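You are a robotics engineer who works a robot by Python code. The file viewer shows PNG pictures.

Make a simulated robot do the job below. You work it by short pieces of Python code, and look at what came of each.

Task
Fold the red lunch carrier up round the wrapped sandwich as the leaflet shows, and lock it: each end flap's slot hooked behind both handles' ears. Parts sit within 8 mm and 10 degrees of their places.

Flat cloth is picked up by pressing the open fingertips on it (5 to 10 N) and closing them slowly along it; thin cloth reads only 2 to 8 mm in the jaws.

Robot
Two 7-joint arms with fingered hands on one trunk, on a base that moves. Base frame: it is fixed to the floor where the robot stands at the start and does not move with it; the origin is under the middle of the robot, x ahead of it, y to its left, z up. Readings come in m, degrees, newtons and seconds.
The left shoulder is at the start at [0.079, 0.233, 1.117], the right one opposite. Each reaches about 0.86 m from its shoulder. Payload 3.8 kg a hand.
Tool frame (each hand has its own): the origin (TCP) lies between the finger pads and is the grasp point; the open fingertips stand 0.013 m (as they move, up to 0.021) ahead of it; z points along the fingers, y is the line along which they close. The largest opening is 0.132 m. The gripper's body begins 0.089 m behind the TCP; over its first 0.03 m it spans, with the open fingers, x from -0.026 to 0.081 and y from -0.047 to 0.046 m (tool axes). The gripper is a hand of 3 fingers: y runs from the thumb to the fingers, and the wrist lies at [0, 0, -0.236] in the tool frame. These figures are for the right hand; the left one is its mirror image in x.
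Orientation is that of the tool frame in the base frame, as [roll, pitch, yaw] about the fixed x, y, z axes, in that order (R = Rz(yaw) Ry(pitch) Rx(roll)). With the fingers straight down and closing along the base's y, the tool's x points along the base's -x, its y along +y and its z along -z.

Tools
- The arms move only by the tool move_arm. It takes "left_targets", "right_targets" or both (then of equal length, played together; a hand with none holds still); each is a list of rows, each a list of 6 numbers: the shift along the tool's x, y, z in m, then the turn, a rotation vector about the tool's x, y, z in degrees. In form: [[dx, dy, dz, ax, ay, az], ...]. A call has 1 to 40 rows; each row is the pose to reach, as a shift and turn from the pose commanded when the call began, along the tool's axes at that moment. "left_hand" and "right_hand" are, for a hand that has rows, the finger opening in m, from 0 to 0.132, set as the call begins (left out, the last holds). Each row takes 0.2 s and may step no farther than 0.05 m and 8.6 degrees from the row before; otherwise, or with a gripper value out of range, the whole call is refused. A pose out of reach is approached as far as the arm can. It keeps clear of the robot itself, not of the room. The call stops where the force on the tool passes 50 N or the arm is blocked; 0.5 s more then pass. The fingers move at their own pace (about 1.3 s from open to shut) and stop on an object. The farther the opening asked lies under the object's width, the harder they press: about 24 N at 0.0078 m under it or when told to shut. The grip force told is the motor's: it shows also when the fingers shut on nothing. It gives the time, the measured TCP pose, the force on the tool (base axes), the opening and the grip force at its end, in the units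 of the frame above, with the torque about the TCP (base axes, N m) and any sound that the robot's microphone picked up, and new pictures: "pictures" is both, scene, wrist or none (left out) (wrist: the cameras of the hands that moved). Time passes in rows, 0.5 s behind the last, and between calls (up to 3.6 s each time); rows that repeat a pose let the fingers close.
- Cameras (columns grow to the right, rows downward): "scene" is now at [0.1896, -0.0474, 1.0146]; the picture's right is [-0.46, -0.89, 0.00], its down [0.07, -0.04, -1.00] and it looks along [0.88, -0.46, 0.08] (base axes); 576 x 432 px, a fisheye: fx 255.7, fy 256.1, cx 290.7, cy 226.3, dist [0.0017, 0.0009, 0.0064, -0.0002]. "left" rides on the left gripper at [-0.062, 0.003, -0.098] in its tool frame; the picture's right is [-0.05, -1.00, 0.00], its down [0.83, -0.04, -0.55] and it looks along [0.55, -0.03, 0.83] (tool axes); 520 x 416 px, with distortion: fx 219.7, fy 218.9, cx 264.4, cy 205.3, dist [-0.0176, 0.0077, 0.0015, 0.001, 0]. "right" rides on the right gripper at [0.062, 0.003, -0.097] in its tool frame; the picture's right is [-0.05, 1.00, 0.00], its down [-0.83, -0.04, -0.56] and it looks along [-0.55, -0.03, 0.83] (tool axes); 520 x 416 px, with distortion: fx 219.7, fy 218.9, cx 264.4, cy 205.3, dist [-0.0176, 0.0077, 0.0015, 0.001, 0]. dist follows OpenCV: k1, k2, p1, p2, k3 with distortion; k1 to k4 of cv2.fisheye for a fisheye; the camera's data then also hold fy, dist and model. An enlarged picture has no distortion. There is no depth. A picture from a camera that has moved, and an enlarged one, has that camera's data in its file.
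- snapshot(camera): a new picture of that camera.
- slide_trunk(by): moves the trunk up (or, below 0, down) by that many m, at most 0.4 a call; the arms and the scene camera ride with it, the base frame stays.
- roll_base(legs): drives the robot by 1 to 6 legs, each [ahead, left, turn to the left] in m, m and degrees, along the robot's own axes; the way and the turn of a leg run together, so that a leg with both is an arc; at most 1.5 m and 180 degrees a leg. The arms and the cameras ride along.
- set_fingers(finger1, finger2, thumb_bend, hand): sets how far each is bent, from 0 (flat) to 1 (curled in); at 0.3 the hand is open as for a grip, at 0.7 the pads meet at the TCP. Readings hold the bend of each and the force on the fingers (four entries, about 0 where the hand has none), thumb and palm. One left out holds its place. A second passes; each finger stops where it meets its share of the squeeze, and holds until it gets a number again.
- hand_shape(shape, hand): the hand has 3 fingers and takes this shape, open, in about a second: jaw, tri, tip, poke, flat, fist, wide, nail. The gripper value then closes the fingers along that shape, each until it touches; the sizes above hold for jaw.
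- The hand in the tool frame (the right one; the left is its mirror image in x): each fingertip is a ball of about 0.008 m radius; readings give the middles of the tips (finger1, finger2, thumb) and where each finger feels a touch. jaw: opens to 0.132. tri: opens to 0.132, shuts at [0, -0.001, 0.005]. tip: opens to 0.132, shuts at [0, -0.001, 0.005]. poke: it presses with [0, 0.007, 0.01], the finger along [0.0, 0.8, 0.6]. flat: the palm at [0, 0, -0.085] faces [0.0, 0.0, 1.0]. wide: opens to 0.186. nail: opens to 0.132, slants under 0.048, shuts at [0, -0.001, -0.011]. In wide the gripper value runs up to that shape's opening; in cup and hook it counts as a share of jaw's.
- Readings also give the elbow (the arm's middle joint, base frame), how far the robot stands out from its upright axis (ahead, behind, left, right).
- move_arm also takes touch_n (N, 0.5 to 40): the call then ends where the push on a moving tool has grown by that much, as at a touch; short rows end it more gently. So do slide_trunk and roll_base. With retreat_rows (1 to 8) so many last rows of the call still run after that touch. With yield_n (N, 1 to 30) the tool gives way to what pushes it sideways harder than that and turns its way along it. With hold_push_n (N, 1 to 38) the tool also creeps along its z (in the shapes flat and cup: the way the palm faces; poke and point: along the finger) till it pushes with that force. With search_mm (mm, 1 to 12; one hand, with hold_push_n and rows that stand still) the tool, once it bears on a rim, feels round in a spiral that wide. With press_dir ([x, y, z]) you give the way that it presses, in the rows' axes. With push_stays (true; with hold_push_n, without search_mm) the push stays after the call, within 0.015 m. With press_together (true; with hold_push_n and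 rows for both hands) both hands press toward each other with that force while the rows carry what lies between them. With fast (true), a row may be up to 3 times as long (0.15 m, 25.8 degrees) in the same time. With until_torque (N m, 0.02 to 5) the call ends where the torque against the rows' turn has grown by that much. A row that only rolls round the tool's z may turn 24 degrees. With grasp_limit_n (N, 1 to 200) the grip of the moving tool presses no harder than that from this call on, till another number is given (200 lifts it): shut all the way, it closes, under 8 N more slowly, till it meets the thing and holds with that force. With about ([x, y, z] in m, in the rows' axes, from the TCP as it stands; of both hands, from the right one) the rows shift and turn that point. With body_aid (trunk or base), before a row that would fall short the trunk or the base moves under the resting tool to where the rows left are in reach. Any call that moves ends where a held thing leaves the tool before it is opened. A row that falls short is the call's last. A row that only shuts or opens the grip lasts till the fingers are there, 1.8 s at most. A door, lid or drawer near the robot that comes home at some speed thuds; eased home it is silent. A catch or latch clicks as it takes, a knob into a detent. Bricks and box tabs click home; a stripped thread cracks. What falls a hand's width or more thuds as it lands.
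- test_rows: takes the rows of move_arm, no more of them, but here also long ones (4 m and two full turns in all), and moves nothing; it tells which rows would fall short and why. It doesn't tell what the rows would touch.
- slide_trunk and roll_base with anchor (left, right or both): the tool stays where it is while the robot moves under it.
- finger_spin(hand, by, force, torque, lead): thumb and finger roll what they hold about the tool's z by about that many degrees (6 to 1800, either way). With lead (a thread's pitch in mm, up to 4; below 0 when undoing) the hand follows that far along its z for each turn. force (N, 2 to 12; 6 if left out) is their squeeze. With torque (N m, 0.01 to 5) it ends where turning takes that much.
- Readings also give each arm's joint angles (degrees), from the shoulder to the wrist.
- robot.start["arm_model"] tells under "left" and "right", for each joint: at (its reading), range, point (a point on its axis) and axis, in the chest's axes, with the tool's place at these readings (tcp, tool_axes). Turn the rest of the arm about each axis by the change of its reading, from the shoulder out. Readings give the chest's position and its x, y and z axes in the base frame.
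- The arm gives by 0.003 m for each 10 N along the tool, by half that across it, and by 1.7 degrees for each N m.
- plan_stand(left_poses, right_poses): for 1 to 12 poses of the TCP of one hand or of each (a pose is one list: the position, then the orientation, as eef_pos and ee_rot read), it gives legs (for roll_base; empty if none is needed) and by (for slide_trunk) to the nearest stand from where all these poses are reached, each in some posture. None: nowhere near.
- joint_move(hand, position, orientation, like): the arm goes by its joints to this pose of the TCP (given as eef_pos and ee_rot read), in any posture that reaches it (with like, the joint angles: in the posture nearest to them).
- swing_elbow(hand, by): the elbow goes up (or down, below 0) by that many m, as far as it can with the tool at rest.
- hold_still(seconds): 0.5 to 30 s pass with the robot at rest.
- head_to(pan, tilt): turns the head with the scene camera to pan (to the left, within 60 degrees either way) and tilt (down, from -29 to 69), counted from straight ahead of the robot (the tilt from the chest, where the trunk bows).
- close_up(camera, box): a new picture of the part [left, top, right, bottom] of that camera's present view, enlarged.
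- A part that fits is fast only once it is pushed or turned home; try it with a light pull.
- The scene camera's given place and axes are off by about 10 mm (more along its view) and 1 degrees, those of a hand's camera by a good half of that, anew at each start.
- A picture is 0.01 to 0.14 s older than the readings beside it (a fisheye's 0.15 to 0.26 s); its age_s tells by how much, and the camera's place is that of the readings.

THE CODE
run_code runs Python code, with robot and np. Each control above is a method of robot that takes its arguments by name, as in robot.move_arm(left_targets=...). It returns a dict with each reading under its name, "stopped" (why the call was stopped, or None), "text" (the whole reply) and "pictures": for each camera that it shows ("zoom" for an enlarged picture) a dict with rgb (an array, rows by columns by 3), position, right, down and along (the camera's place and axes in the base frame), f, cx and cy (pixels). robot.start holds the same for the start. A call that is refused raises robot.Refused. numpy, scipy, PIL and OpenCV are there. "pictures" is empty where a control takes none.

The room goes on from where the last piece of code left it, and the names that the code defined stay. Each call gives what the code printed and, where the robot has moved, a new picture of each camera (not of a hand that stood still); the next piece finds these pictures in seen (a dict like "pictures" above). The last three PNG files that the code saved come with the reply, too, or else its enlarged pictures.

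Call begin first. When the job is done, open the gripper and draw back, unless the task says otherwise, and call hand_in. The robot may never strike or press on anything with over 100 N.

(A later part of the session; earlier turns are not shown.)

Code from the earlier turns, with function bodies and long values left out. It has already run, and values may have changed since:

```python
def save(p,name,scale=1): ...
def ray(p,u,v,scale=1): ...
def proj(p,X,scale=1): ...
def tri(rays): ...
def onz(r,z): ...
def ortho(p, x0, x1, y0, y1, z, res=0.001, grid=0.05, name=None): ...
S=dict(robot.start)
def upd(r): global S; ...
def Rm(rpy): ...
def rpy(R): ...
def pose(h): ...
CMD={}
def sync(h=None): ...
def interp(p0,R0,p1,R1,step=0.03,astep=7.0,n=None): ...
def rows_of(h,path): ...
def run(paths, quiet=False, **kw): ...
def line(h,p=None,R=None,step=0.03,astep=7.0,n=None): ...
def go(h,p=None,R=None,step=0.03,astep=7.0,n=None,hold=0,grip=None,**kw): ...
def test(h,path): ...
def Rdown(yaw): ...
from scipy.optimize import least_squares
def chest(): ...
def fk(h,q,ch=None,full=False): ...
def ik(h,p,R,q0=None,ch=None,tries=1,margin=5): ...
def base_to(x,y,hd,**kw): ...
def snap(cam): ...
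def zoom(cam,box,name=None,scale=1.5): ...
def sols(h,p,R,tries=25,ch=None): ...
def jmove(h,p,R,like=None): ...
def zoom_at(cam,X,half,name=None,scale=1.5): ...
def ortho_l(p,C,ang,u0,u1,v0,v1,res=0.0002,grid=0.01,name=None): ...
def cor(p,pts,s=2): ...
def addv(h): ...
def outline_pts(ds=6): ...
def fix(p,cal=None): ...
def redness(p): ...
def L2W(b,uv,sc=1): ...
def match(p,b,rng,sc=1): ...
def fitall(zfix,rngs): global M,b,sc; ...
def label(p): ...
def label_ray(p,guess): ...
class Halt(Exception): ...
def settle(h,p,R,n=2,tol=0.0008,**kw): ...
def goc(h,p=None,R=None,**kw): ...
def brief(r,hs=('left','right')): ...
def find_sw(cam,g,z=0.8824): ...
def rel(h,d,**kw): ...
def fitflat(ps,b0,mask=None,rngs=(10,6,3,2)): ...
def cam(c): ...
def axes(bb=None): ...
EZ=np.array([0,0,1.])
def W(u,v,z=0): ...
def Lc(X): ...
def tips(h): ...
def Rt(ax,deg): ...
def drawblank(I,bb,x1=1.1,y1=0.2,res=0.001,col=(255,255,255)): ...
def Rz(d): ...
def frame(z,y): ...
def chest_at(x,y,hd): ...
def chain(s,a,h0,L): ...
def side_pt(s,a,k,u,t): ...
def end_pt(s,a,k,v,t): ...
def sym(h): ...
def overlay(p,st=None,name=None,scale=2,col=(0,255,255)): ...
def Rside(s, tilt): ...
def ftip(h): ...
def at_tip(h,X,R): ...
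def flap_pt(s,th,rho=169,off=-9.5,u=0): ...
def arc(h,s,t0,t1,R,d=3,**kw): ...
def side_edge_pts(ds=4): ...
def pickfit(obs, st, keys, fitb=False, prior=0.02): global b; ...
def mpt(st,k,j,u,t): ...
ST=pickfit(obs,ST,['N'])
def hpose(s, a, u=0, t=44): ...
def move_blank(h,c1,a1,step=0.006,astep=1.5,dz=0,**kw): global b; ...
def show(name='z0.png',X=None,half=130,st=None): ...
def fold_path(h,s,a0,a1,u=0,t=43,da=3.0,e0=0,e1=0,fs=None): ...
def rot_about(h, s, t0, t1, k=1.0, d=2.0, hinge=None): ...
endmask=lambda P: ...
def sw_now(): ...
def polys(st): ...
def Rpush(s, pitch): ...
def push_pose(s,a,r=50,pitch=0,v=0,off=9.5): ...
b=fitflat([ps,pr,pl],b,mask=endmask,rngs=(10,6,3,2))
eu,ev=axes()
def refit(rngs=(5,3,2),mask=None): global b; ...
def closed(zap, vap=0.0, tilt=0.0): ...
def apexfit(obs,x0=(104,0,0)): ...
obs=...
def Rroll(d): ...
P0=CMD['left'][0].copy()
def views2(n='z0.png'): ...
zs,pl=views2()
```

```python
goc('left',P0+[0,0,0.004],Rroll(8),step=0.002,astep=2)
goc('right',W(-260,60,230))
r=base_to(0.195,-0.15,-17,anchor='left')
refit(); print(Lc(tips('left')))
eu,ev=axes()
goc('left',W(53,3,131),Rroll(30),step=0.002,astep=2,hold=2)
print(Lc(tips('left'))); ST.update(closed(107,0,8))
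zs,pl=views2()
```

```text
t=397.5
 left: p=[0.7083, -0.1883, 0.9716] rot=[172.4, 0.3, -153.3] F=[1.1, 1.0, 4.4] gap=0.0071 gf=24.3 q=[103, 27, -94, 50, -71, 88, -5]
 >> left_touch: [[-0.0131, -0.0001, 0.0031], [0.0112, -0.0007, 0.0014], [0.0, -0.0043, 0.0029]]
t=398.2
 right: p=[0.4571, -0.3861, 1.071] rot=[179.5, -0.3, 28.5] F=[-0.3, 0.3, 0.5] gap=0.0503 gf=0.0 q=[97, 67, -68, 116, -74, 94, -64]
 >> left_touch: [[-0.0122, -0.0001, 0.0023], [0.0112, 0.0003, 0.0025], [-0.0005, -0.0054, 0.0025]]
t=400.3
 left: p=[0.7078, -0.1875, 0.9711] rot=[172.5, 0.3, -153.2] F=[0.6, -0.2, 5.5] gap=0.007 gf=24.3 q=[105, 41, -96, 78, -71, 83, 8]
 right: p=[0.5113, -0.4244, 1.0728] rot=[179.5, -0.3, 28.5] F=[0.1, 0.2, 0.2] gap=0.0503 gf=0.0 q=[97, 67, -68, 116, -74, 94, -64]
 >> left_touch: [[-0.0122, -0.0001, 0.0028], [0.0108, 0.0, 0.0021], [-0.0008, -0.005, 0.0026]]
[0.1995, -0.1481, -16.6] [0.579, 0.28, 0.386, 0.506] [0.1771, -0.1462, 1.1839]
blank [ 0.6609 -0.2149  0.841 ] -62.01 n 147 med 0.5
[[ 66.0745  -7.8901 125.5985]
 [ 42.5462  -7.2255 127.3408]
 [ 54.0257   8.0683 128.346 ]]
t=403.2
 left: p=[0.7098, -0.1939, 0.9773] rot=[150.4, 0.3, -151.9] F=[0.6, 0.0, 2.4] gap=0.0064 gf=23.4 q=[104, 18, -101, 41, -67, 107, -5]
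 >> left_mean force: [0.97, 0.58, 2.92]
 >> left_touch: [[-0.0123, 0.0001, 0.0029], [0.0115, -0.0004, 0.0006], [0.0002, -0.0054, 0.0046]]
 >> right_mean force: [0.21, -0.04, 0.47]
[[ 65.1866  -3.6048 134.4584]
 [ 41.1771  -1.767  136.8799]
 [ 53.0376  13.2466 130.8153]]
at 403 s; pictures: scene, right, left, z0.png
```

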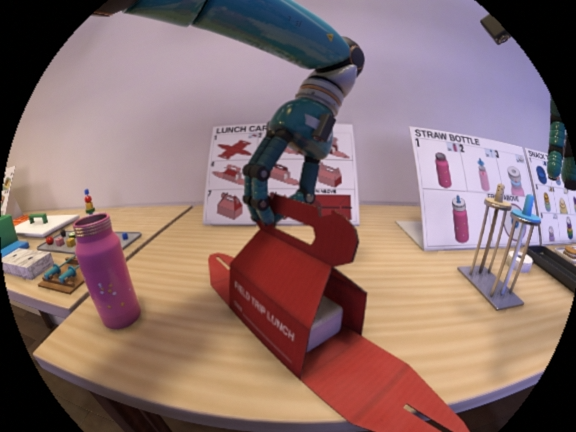

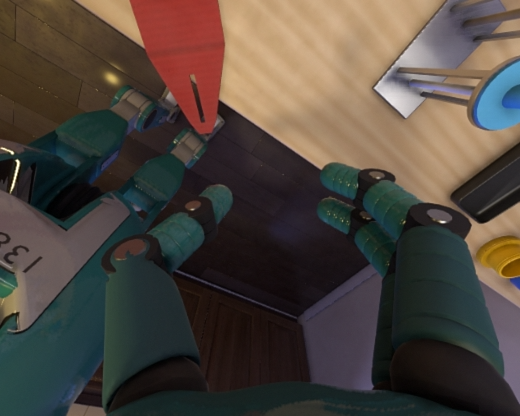

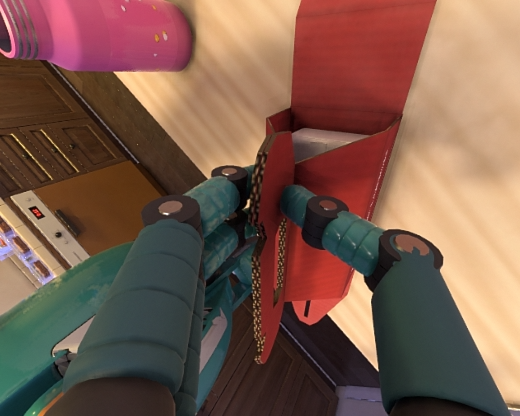

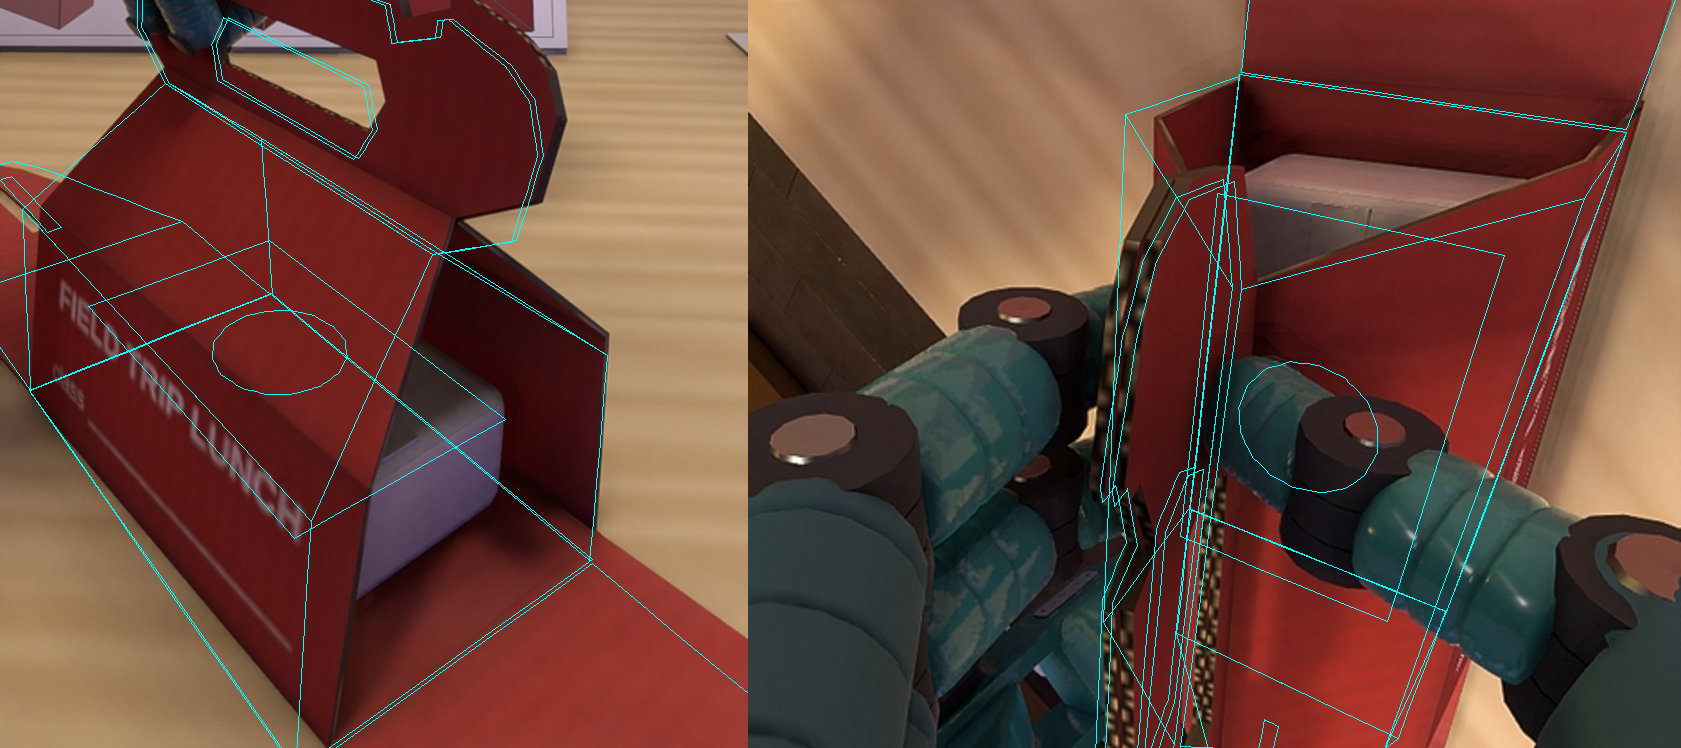

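```python
rel('left',[0,0,-0.012],step=0.002,hold=3)
refit(rngs=(8,5,3,2))
print(Lc(tips('left'))); ST.update(closed(102,-2,14))
zs,pl=views2()
```

```text
t=405.3
 left: p=[0.7101, -0.1953, 0.9652] rot=[150.4, 0.4, -151.9] F=[0.7, 0.7, 6.2] gap=0.0063 gf=24.5 q=[103, 18, -101, 41, -67, 106, -5]
 >> left_mean force: [0.32, 0.1, 6.22]
 >> left_touch: [[-0.0121, 0.0, 0.0038], [0.0116, 0.0002, 0.0011], [0.0002, -0.004, 0.0036]]
 >> right_mean force: [0.16, -0.41, 0.02]
blank [ 0.6626 -0.2194  0.841 ] -58.67 n 159 med 0.47
[[ 65.7428  -3.22   122.3797]
 [ 41.6627  -2.7849 124.7593]
 [ 52.6387  12.895  118.7153]]
at 405 s; pictures: scene, left, z0.png
```

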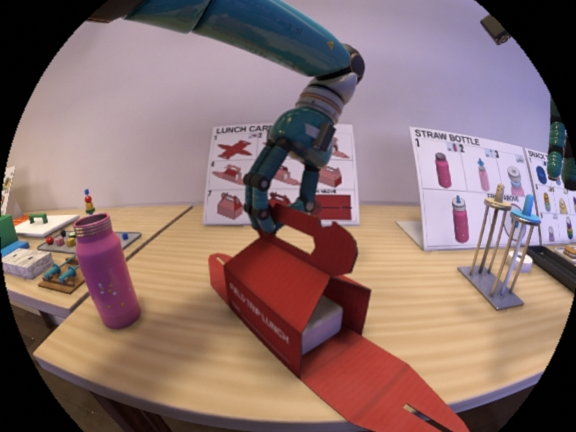

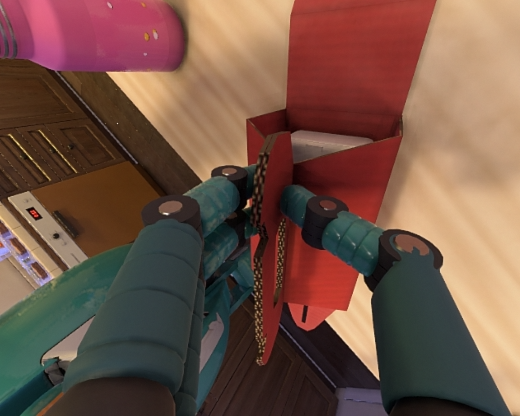

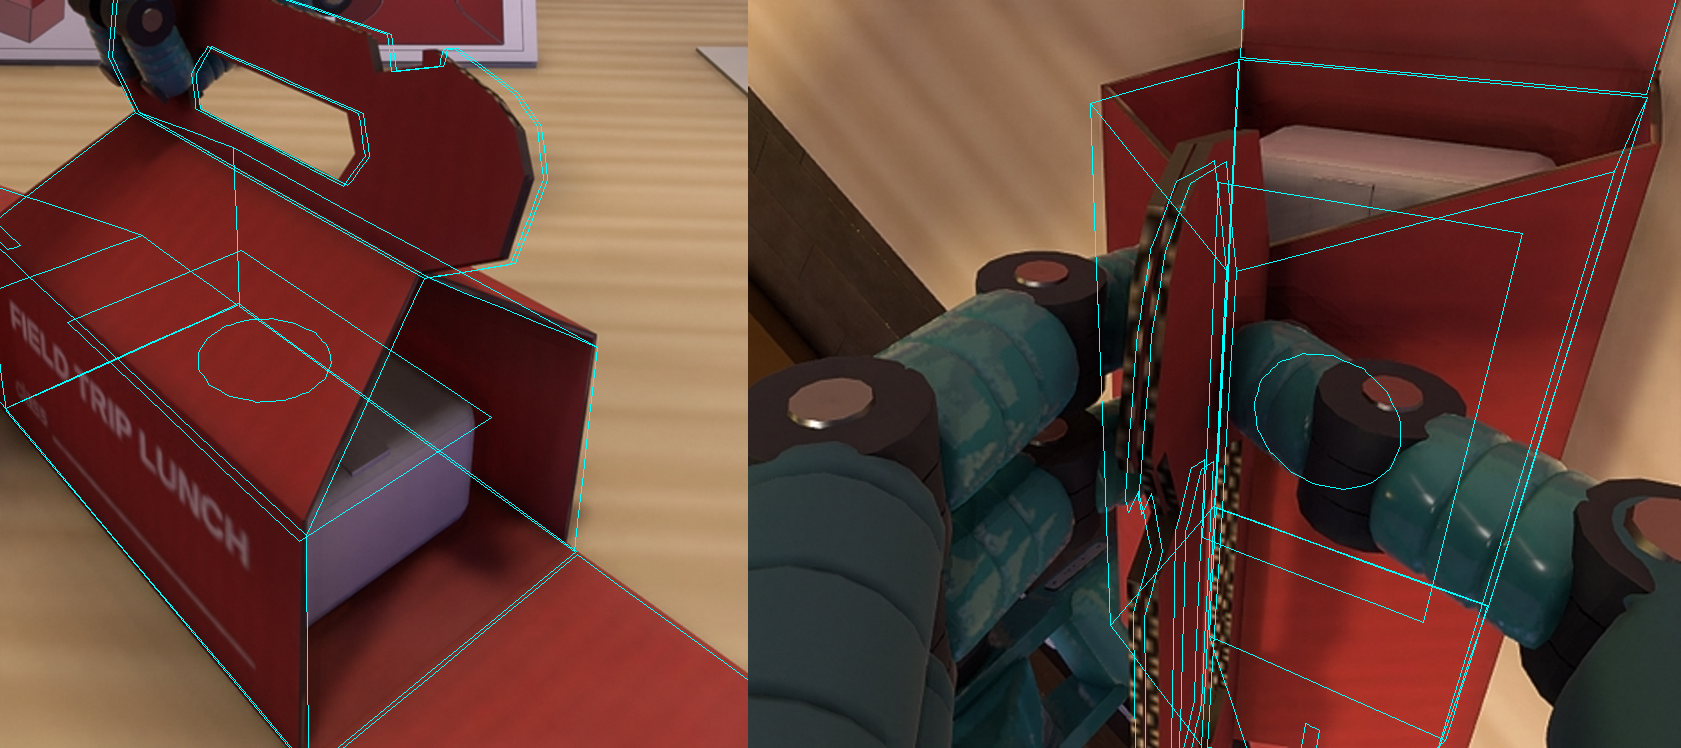

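```python
eu,ev=axes()
goc('left',CMD['left'][0]+ev*0.003+[0,0,-0.004],Rroll(34),step=0.002,astep=2,hold=2)
print(Lc(tips('left')))
def mid(h='left'):
    t=tips(h); return Lc(((t[0]+t[1])/2+t[2])/2)
def shift(h,du=0,dv=0,dz=0,R=None,**kw):
    eu,ev=axes(); kw.setdefault('step',0.002); kw.setdefault('astep',2); kw.setdefault('hold',2)
    return goc(h,CMD[h][0]+(eu*du+ev*dv+EZ*dz)/1000,R,**kw)
shift('left',0,-7,4,Rroll(4)); print(mid())
def Rcr(pitch,s=-1):
    # cradle: y along v, camera on the carrier's side / on top
    return Rpush(s,pitch)
goc('right',W(-215,40,200),Rcr(70))
print(S['right_elbow'])
zs,pl=views2()
```

```text
t=406.8
 left: p=[0.7109, -0.1953, 0.9607] rot=[146.4, 0.4, -148.9] F=[0.9, 0.8, 5.4] gap=0.0063 gf=23.5 q=[101, 8, -103, 21, -68, 113, -13]
 >> left_mean force: [0.11, -0.56, 5.09]
 >> left_touch: [[-0.0119, 0.0007, 0.0031], [0.0114, -0.0008, 0.0023], [0.0006, -0.0051, 0.0037]]
 >> right_mean force: [0.17, -0.09, -0.44]
[[ 66.1208  -2.2927 118.1943]
 [ 42.0002  -1.7011 120.6896]
 [ 53.7908  12.9189 113.6117]]
t=410.5
 left: p=[0.7065, -0.1913, 0.9655] rot=[176.2, 0.2, -148.9] F=[-0.4, -0.5, 3.1] gap=0.0069 gf=24.1 q=[104, 43, -95, 82, -73, 78, 14]
 >> left_mean force: [-0.44, -0.77, 2.65]
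 >> left_touch: [[-0.012, -0.0004, 0.0047], [0.0103, -0.0009, 0.0025], [0.0001, -0.0057, 0.0025]]
 >> right_mean force: [0.8, -0.06, 0.02]
[ 52.2759   2.0173 121.6544]
t=412.2
 right: p=[0.4999, -0.3681, 1.0423] rot=[179.7, -20.1, 31.4] F=[0.6, -0.3, 1.1] gap=0.0503 gf=0.1 q=[89, 72, -64, 136, -89, 74, -52]
 >> left_touch: [[-0.0123, -0.0009, 0.0036], [0.0109, -0.0006, 0.0025], [0.0006, -0.0047, 0.002]]
[0.2886, -0.6727, 1.2557]
at 412 s; pictures: scene, right, left, z0.png
```

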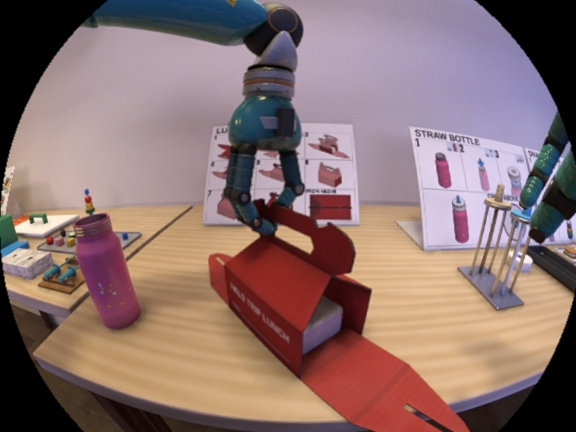

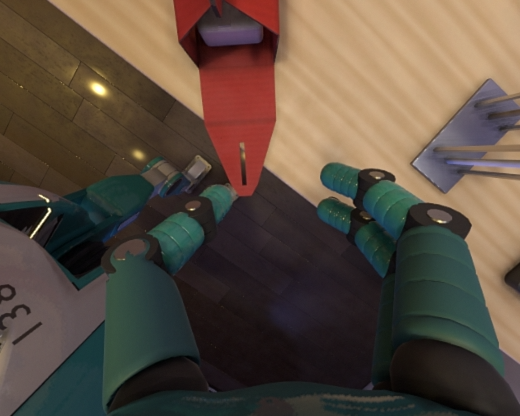

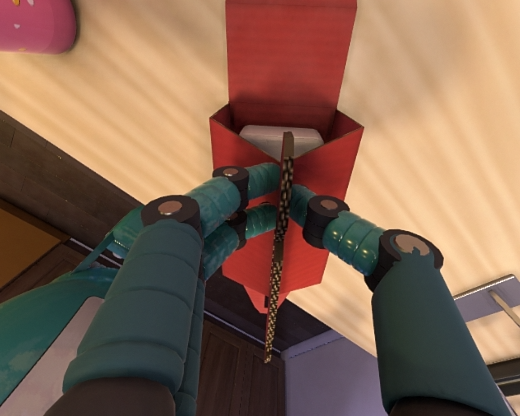

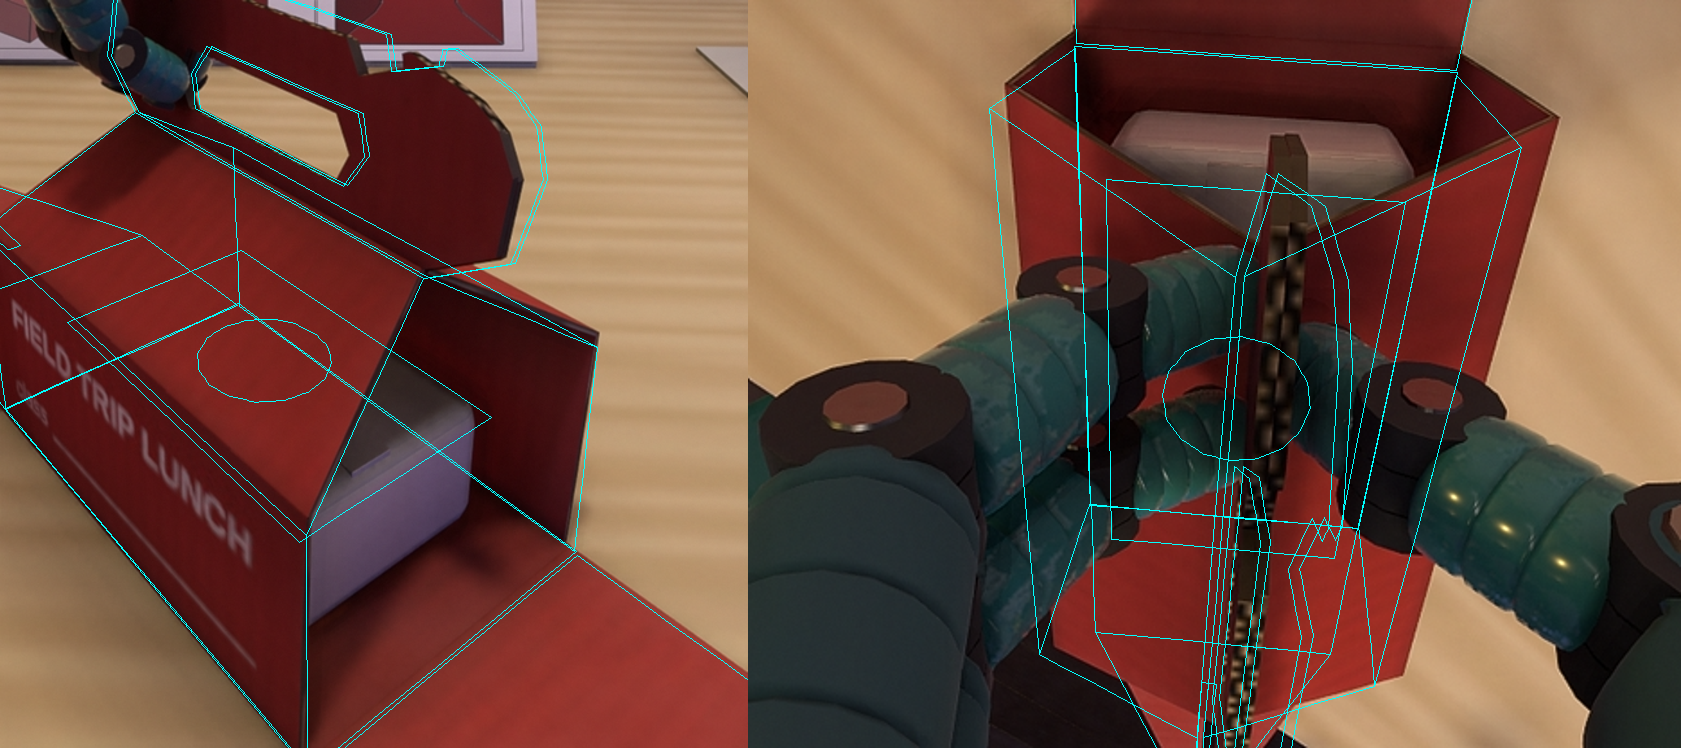

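```python
r=base_to(0.145,-0.11,-17,anchor='left'); print(mid())
goc('right',W(-215,0,170),Rcr(45))
goc('right',W(-190,0,120),Rcr(30)); print(S['right_elbow'])
pr=cam('right'); zr=zoom_at('right',W(-79,0,70),110,'z0.png',2)
```

```text
t=414.5
 left: p=[0.7073, -0.1894, 0.9662] rot=[176.3, 0.3, -148.9] F=[0.4, 0.0, 2.4] gap=0.0071 gf=23.4 q=[103, 31, -94, 57, -72, 83, 2]
 right: p=[0.4454, -0.3284, 1.0415] rot=[179.7, -20.1, 31.4] F=[0.4, -0.1, -0.5] gap=0.0503 gf=0.0 q=[89, 72, -64, 136, -89, 74, -52]
 >> left_touch: [[-0.0115, -0.002, 0.005], [0.0109, -0.0007, 0.0022], [0.0001, -0.0056, 0.0025]]
[0.1405, -0.1115, -16.8] [0.633, 0.28, 0.34, 0.536] [0.1231, -0.1066, 1.1835]
[ 53.8299   0.5195 122.0532]
t=415.8
 right: p=[0.4786, -0.3304, 1.0143] rot=[179.8, -45.3, 31.7] F=[0.1, -0.6, 0.6] gap=0.0503 gf=0.0 q=[68, 82, -62, 143, -120, 46, -48]
 >> left_touch: [[-0.0116, -0.0011, 0.004], [0.0108, -0.0016, 0.0019], [-0.0001, -0.005, 0.0026]]
t=417.0
 right: p=[0.5, -0.318, 0.9642] rot=[179.3, -60.2, 32.2] F=[-0.9, 0.1, 0.5] gap=0.0503 gf=0.1 q=[44, 73, -56, 139, -154, 35, -40]
 >> left_touch: [[-0.0118, -0.0011, 0.0036], [0.0109, -0.0012, 0.0019], [-0.0001, -0.0045, 0.0018]]
[0.1417, -0.6607, 1.1175]
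at 417 s; pictures: scene, right, z0.png
```

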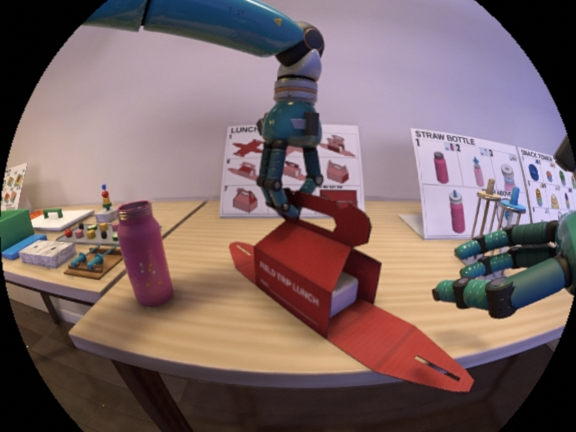

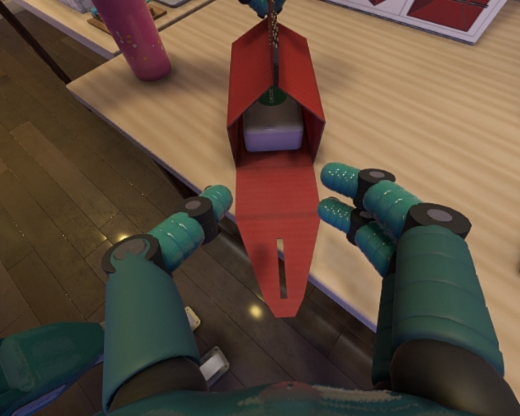

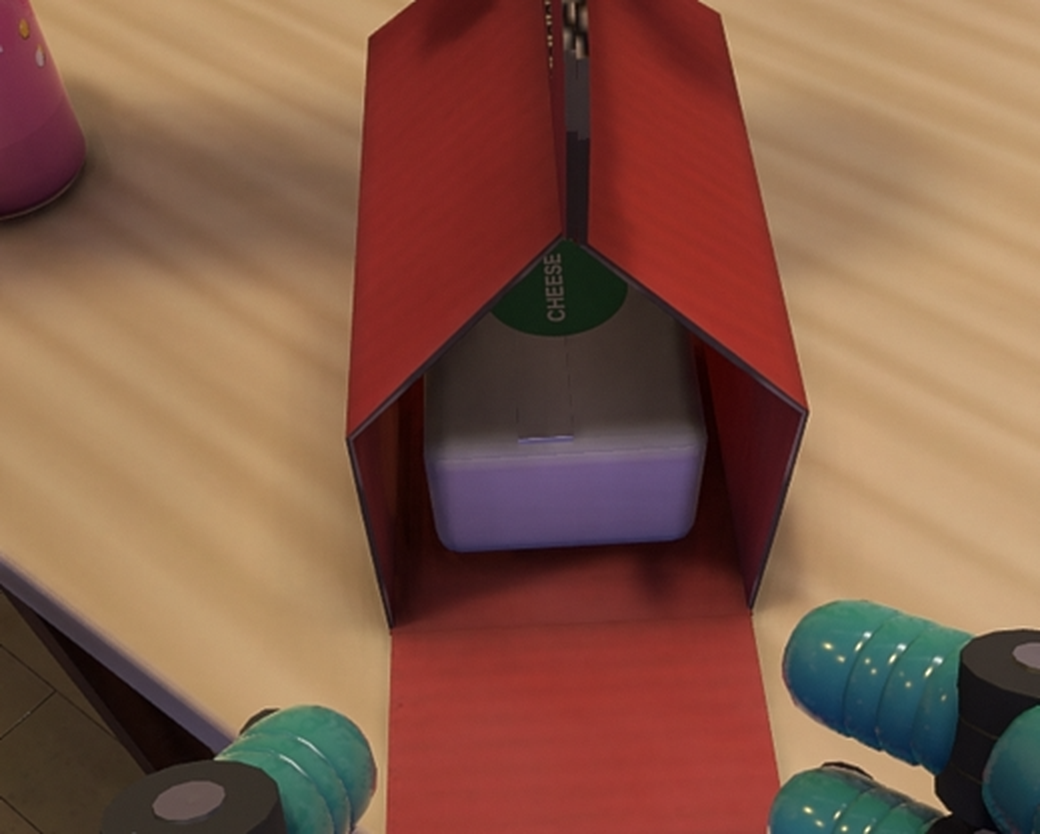

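```python
refit(rngs=(12,8,5,3,2))
ST.update(closed(102,0,0))
pl=cam('left'); pr=cam('right')
overlay(zr,name='z0.png',scale=2)
A=overlay(pr,scale=1.6); B=overlay(pl,scale=1.6); save(np.concatenate([np.array(A),np.array(B)],1),'z1.png')
zs=show('z2.png',X=W(-60,0,50),half=130); print(mid())
```

```text
blank [ 0.6644 -0.2208  0.841 ] -57.69 n 186 med 0.57
[ 52.9407   0.1233 122.3532]
at 417 s; pictures: z0.png, z1.png, z2.png
```

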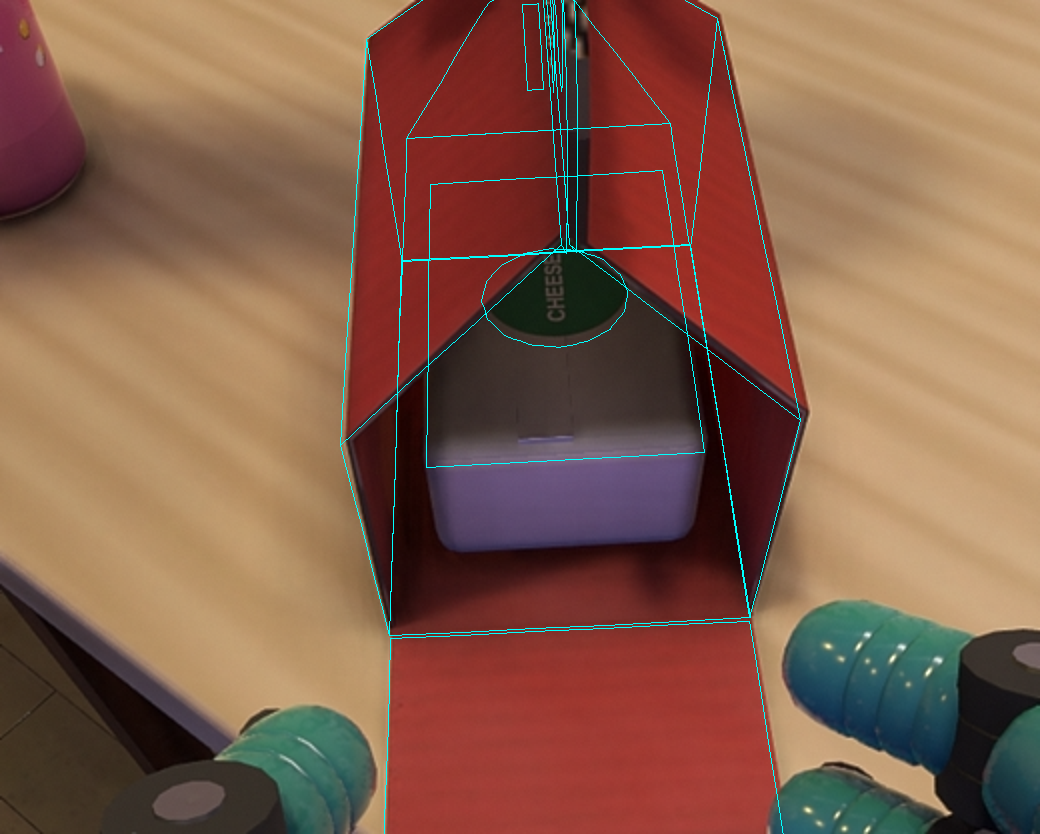

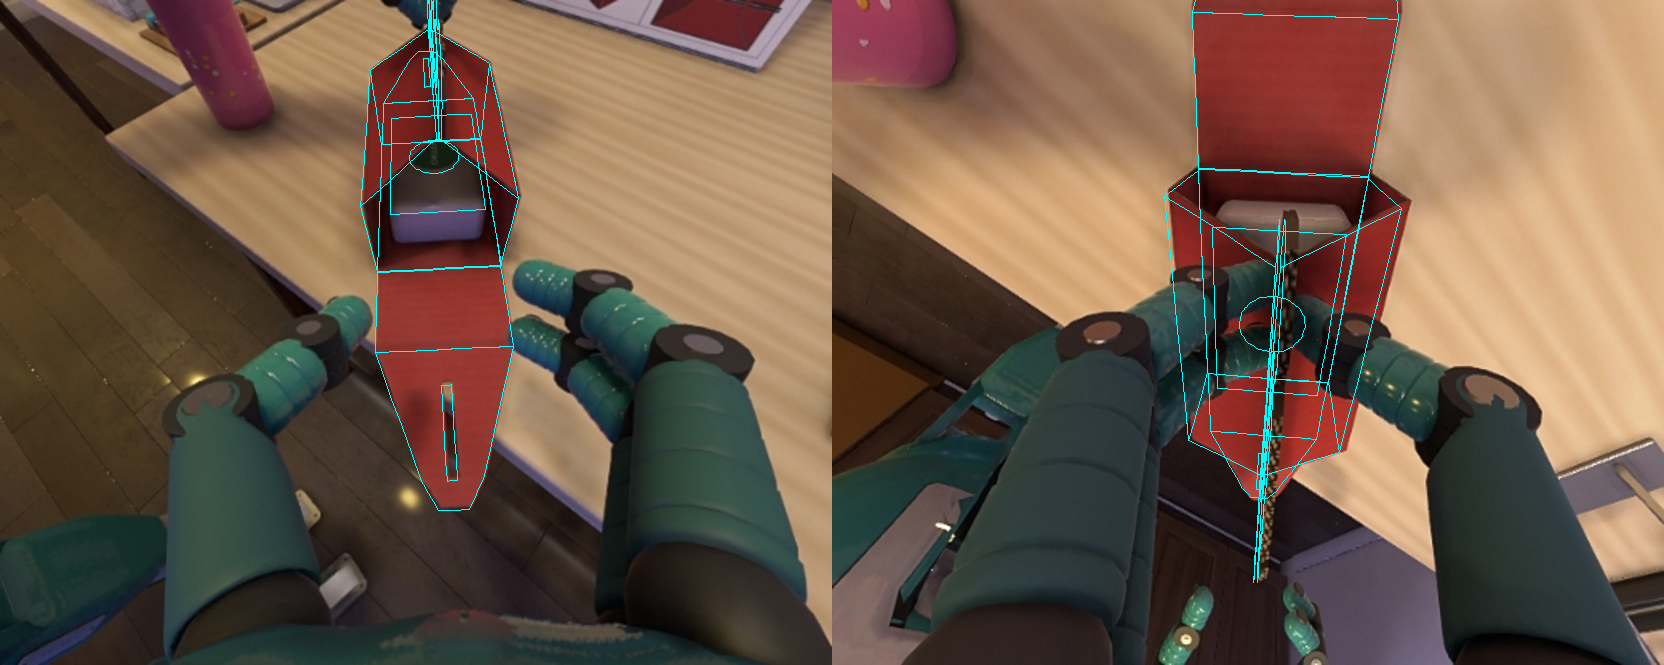

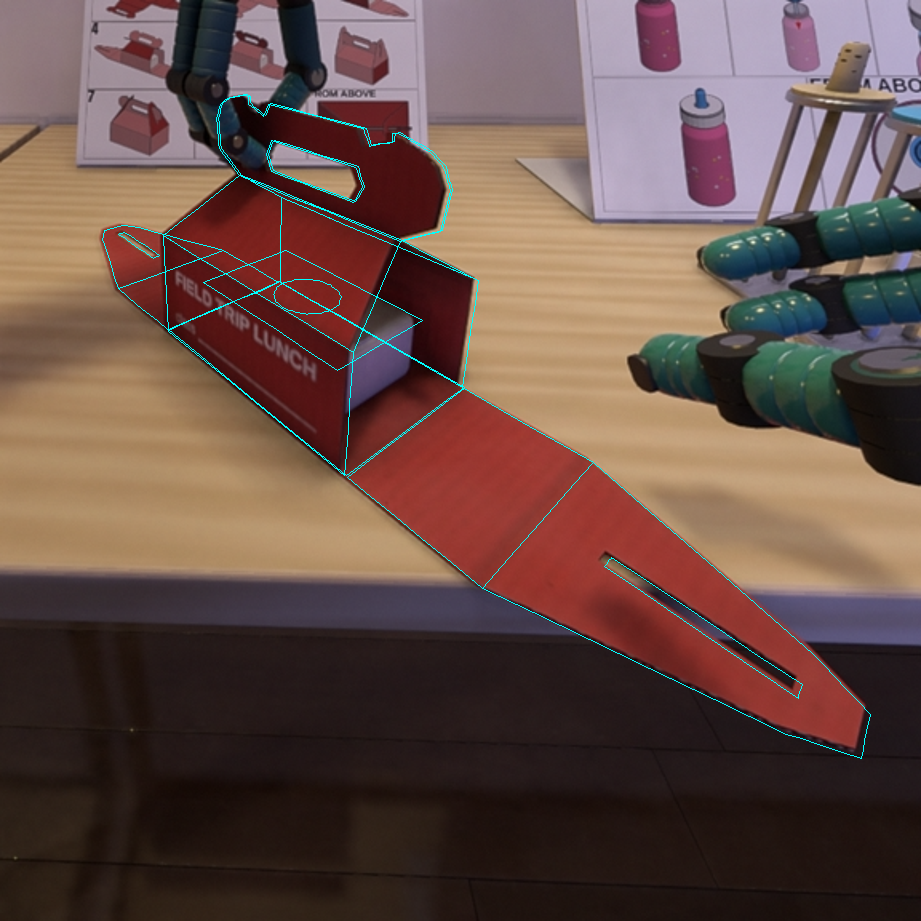

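```python
shift('left',0,-1.5,-1.5); print(mid())
r=upd(robot.hand_shape(shape='nail',hand='right'))
RC=Rcr(45)
goc('right',W(-275,0,70),RC,grip=0.012,step=0.02,astep=4,hold=3)
def utip(h='right'):
    t=np.array(S[h+'_fingertips'][:2]); i=np.argmax(t[:,0]) if h=='right' else np.argmin(t[:,0]); return t[i]*[1,0,1]
def at_u(X,R,h='right'): return np.array(X)-R@utip(h)
print(S['right_fingertips'])
goc('right',at_u(W(-272,0,-14),RC),RC,step=0.012,touch_n=3); print(Lc(tips('right')))
goc('right',at_u(W(-240,0,-14),RC),RC,step=0.008,touch_n=2.5); print(Lc(tips('right')))
zs=show('z0.png',X=W(-200,0,10),half=90)
```

```text
t=417.9
 left: p=[0.7068, -0.1884, 0.9674] rot=[176.6, 0.8, -149.0] F=[-0.1, -1.6, 2.0] gap=0.007 gf=24.0 q=[103, 32, -94, 58, -72, 83, 2]
 >> left_mean force: [0.13, -0.38, 1.64]
 >> left_touch: [[-0.0124, -0.0019, 0.0042], [0.0113, -0.0009, 0.0024], [0.0002, -0.0049, 0.0017]]
 >> right_mean force: [0.06, -0.17, 0.58]
[ 53.195   -1.7241 123.2694]
t=420.9
 right: p=[0.4325, -0.3682, 0.9128] rot=[179.7, -45.3, 32.8] F=[0.6, -0.2, -0.7] gap=0.0197 gf=0.1 q=[43, 85, -61, 143, -139, 35, -52]
 >> left_mean force: [0.13, -0.52, 2.74]
 >> left_touch: [[-0.0121, 0.0001, 0.0052], [0.011, -0.0005, 0.003], [0.0002, -0.0052, 0.0019]]
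 >> right_mean force: [0.13, 0.28, 0.1]
[[0.0122, 0.0149, -0.011], [-0.0121, 0.0139, -0.0099], [0.0005, -0.0233, -0.0118]]
t=426.2
 right: p=[0.4351, -0.3669, 0.8133] rot=[179.7, -45.3, 32.8] F=[-0.3, 0.6, -0.4] gap=0.0123 gf=0.0 q=[29, 73, -60, 131, -151, 32, -58]
 >> left_touch: [[-0.0115, -0.0006, 0.0037], [0.0108, -0.0002, 0.0016], [-0.0003, -0.0044, 0.0017]]
[[-270.6887   14.4656  -11.5926]
 [-288.5602   14.3146  -28.7995]
 [-279.6208  -13.4632  -19.4494]]
t=428.0
 right: p=[0.4608, -0.3487, 0.8145] rot=[179.7, -45.3, 32.8] F=[0.0, 0.7, 0.3] gap=0.0123 gf=0.0 q=[33, 68, -61, 128, -150, 36, -58]
 >> left_touch: [[-0.0119, -0.0001, 0.0038], [0.0108, -0.0009, 0.0019], [0.0001, -0.0047, 0.0018]]
[[-239.2399   12.8215  -10.3926]
 [-257.1114   12.6705  -27.5995]
 [-248.172   -15.1073  -18.2494]]
at 428 s; pictures: scene, right, z0.png
```

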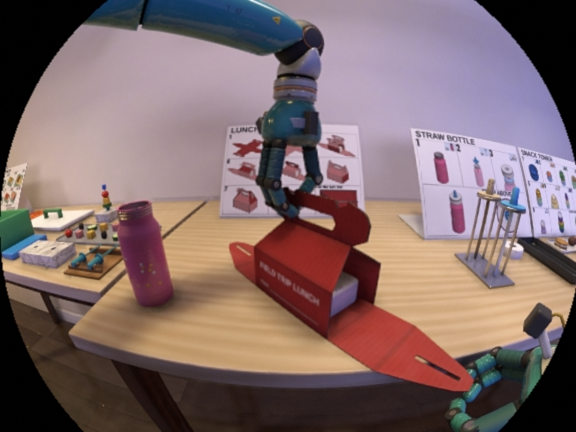

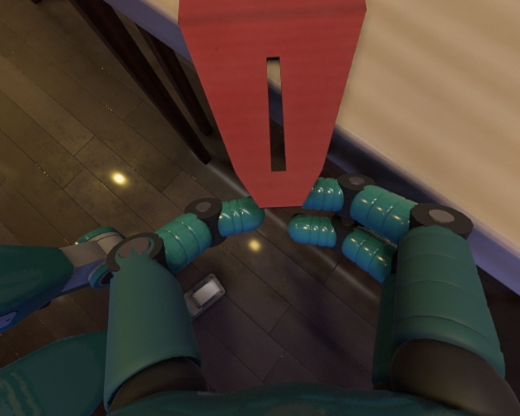

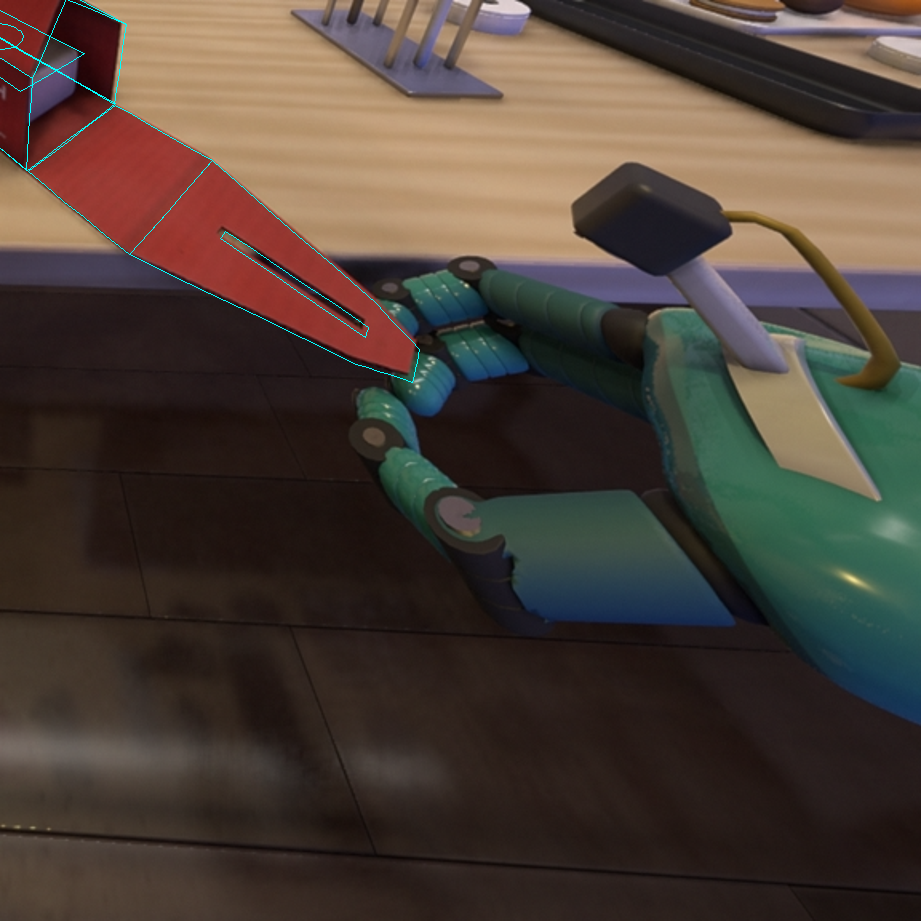

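```python
shift('left',0,1.0,-3); print(mid())
def gpt(s,a,r,off=9.3,v=0):
    P,D=chain(s,a,79.5,[70.5,103]); d=D[1]; n=np.array([-d[1],d[0]])*s
    x=P[1]+r*d-off*n; return W(x[0],v,x[1])
def gpath(s,k0,k1,R,h='right',d=2.5,v=0):
    k0=np.array(k0,float); k1=np.array(k1,float)
    n=int(max(np.ceil(abs(k1[0]+k1[1]-k0[0]-k0[1])/d),np.ceil(abs(k1[2]-k0[2])/5),1))
    return [(at_u(gpt(s,k[:2],k[2],v=v),R,h),R) for k in [k0+(k1-k0)*t for t in np.arange(1,n+1)/n]]
path=gpath(-1,[-1,0,88],[12,5,86],RC)+gpath(-1,[12,5,86],[22,10,60],RC)+gpath(-1,[22,10,60],[58,16,58],RC)
test('right',path[:40]); print(len(path))
r=run({'right':path}); print(Lc(tips('right')),S['right_finger forces'],mid())
ST['R']=[58,16]
zs=show('z0.png',X=W(-110,0,80),half=90); overlay(cam('right'),name='z1.png',scale=1.8)
```

```text
t=428.8
 left: p=[0.7079, -0.1891, 0.9652] rot=[176.6, 0.5, -148.9] F=[-0.5, -0.2, 4.1] gap=0.0072 gf=24.2 q=[103, 31, -94, 57, -72, 83, 2]
 >> left_mean force: [-0.73, -0.43, 3.57]
 >> left_touch: [[-0.0125, 0.0005, 0.004], [0.0106, -0.0007, 0.0016], [0.0001, -0.004, 0.002]]
 >> right_mean force: [0.04, 0.13, 0.37]
[ 53.7191  -0.9459 121.4932]
every row is in reach
right fingertips at the last pose, as now bent (base frame): [[0.551, -0.308, 0.957], [0.537, -0.317, 0.94], [0.528, -0.289, 0.949]]
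31
t=436.2
 right: p=[0.5423, -0.2983, 0.9398] rot=[179.7, -45.3, 32.8] F=[-0.4, 0.0, -0.2] gap=0.0123 gf=0.2 q=[56, 60, -57, 128, -131, 53, -56]
 >> left_touch: [[-0.011, 0.0004, 0.0053], [0.0105, -0.0015, 0.0019], [0.0002, -0.0029, 0.0025]]
[[-143.4199   13.7908  114.9074]
 [-161.2914   13.6398   97.7005]
 [-152.352   -14.138   107.0506]] [0.3, 0.1, 0.0, 0.0, 0.0, 0.0] [ 54.0252  -0.9844 121.4288]
at 436 s; pictures: scene, right, z0.png, z1.png
```

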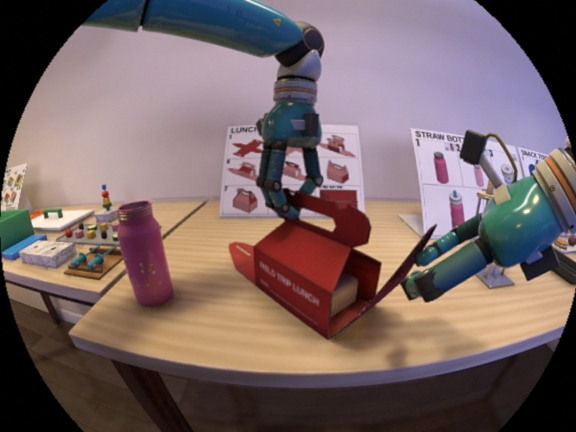

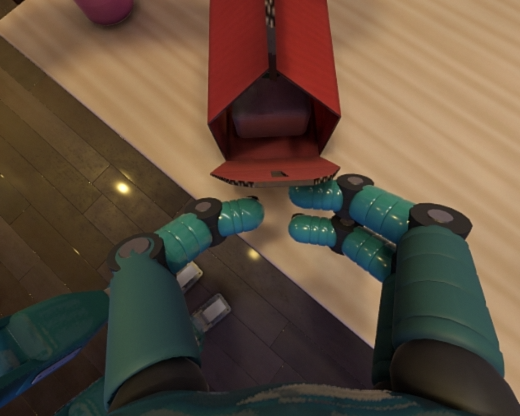

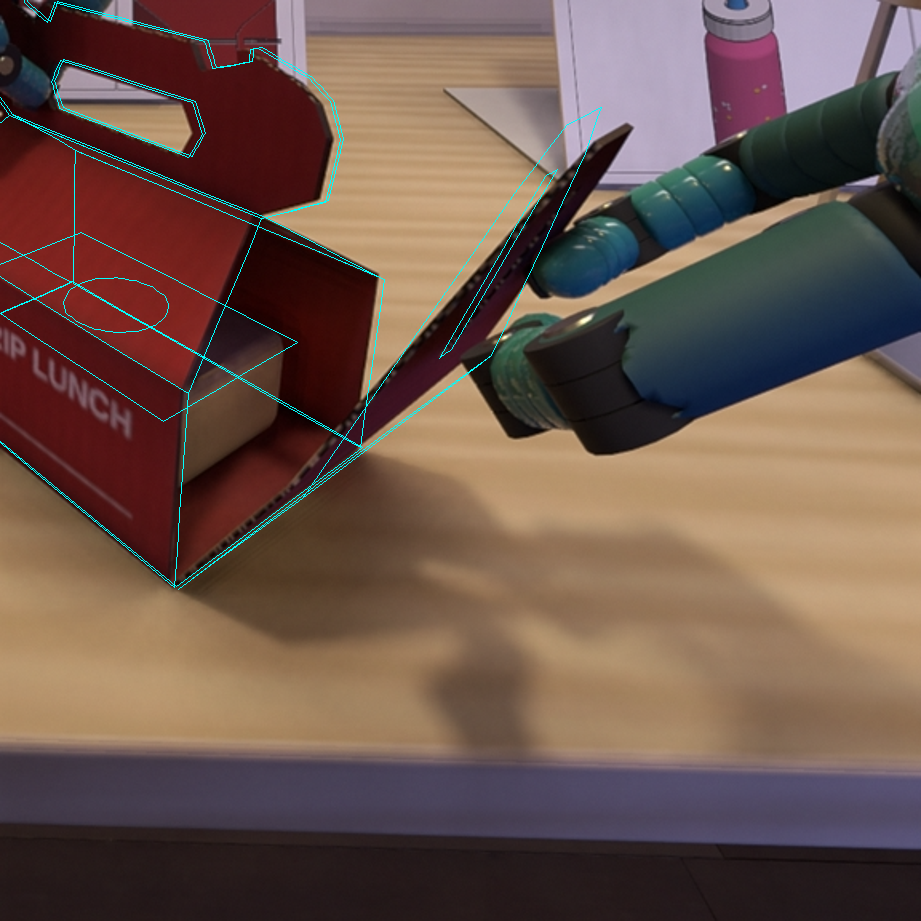

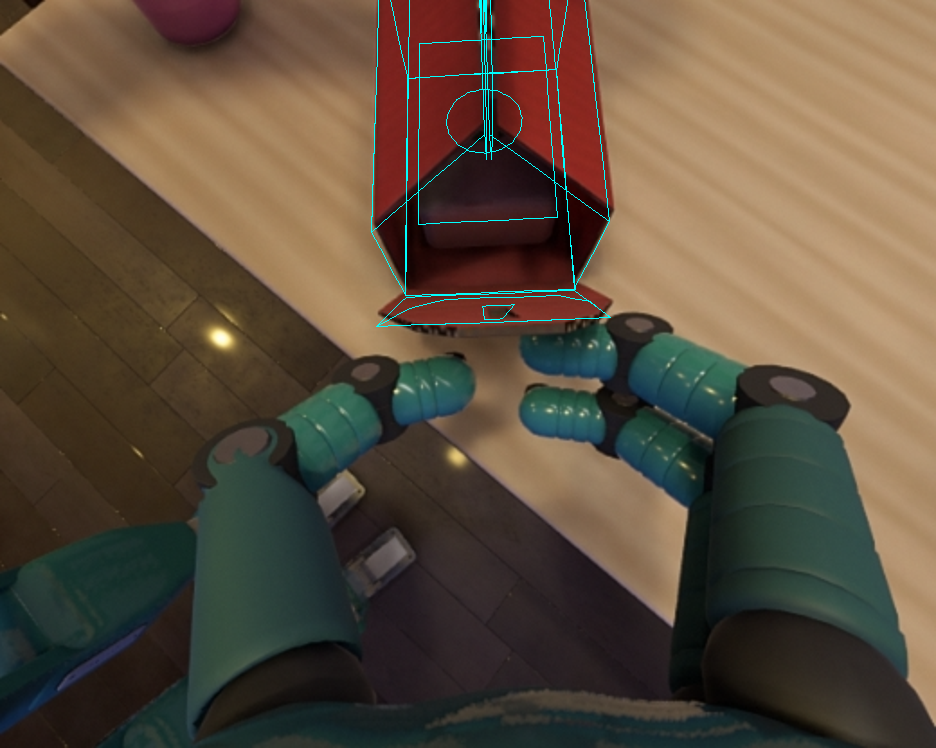

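```python
path=gpath(-1,[63,5,58],[81,6,56],RC,d=2)
r=run({'right':path},right_hand=0.016); print(Lc(tips('right')),S['right_finger forces'],mid())
ST['R']=[81,6]
zs=zoom_at('scene',W(-75,0,120),50,'z0.png',1.5); zr=zoom_at('right',W(-85,0,140),80,'z1.png',2)
```

```text
t=438.6
 right: p=[0.5754, -0.2755, 0.9528] rot=[179.7, -45.3, 32.8] F=[-0.7, -0.9, -0.1] gap=0.0161 gf=0.1 q=[61, 54, -58, 122, -129, 56, -56]
 >> left_touch: [[-0.012, 0.0003, 0.005], [0.0112, -0.0008, 0.0019], [-0.0003, -0.0031, 0.0019]]
 >> right_touch: [[0.0153, 0.0111, -0.0028], -, -]
[[-103.8864   14.6153  128.5493]
 [-120.5549   14.2598  110.9944]
 [-113.617   -17.7094  120.6015]] [0.3, 0.0, 0.1, 0.0, 0.0, 0.1] [ 54.0787  -1.0689 121.4288]
at 439 s; pictures: scene, right, z0.png, z1.png
```

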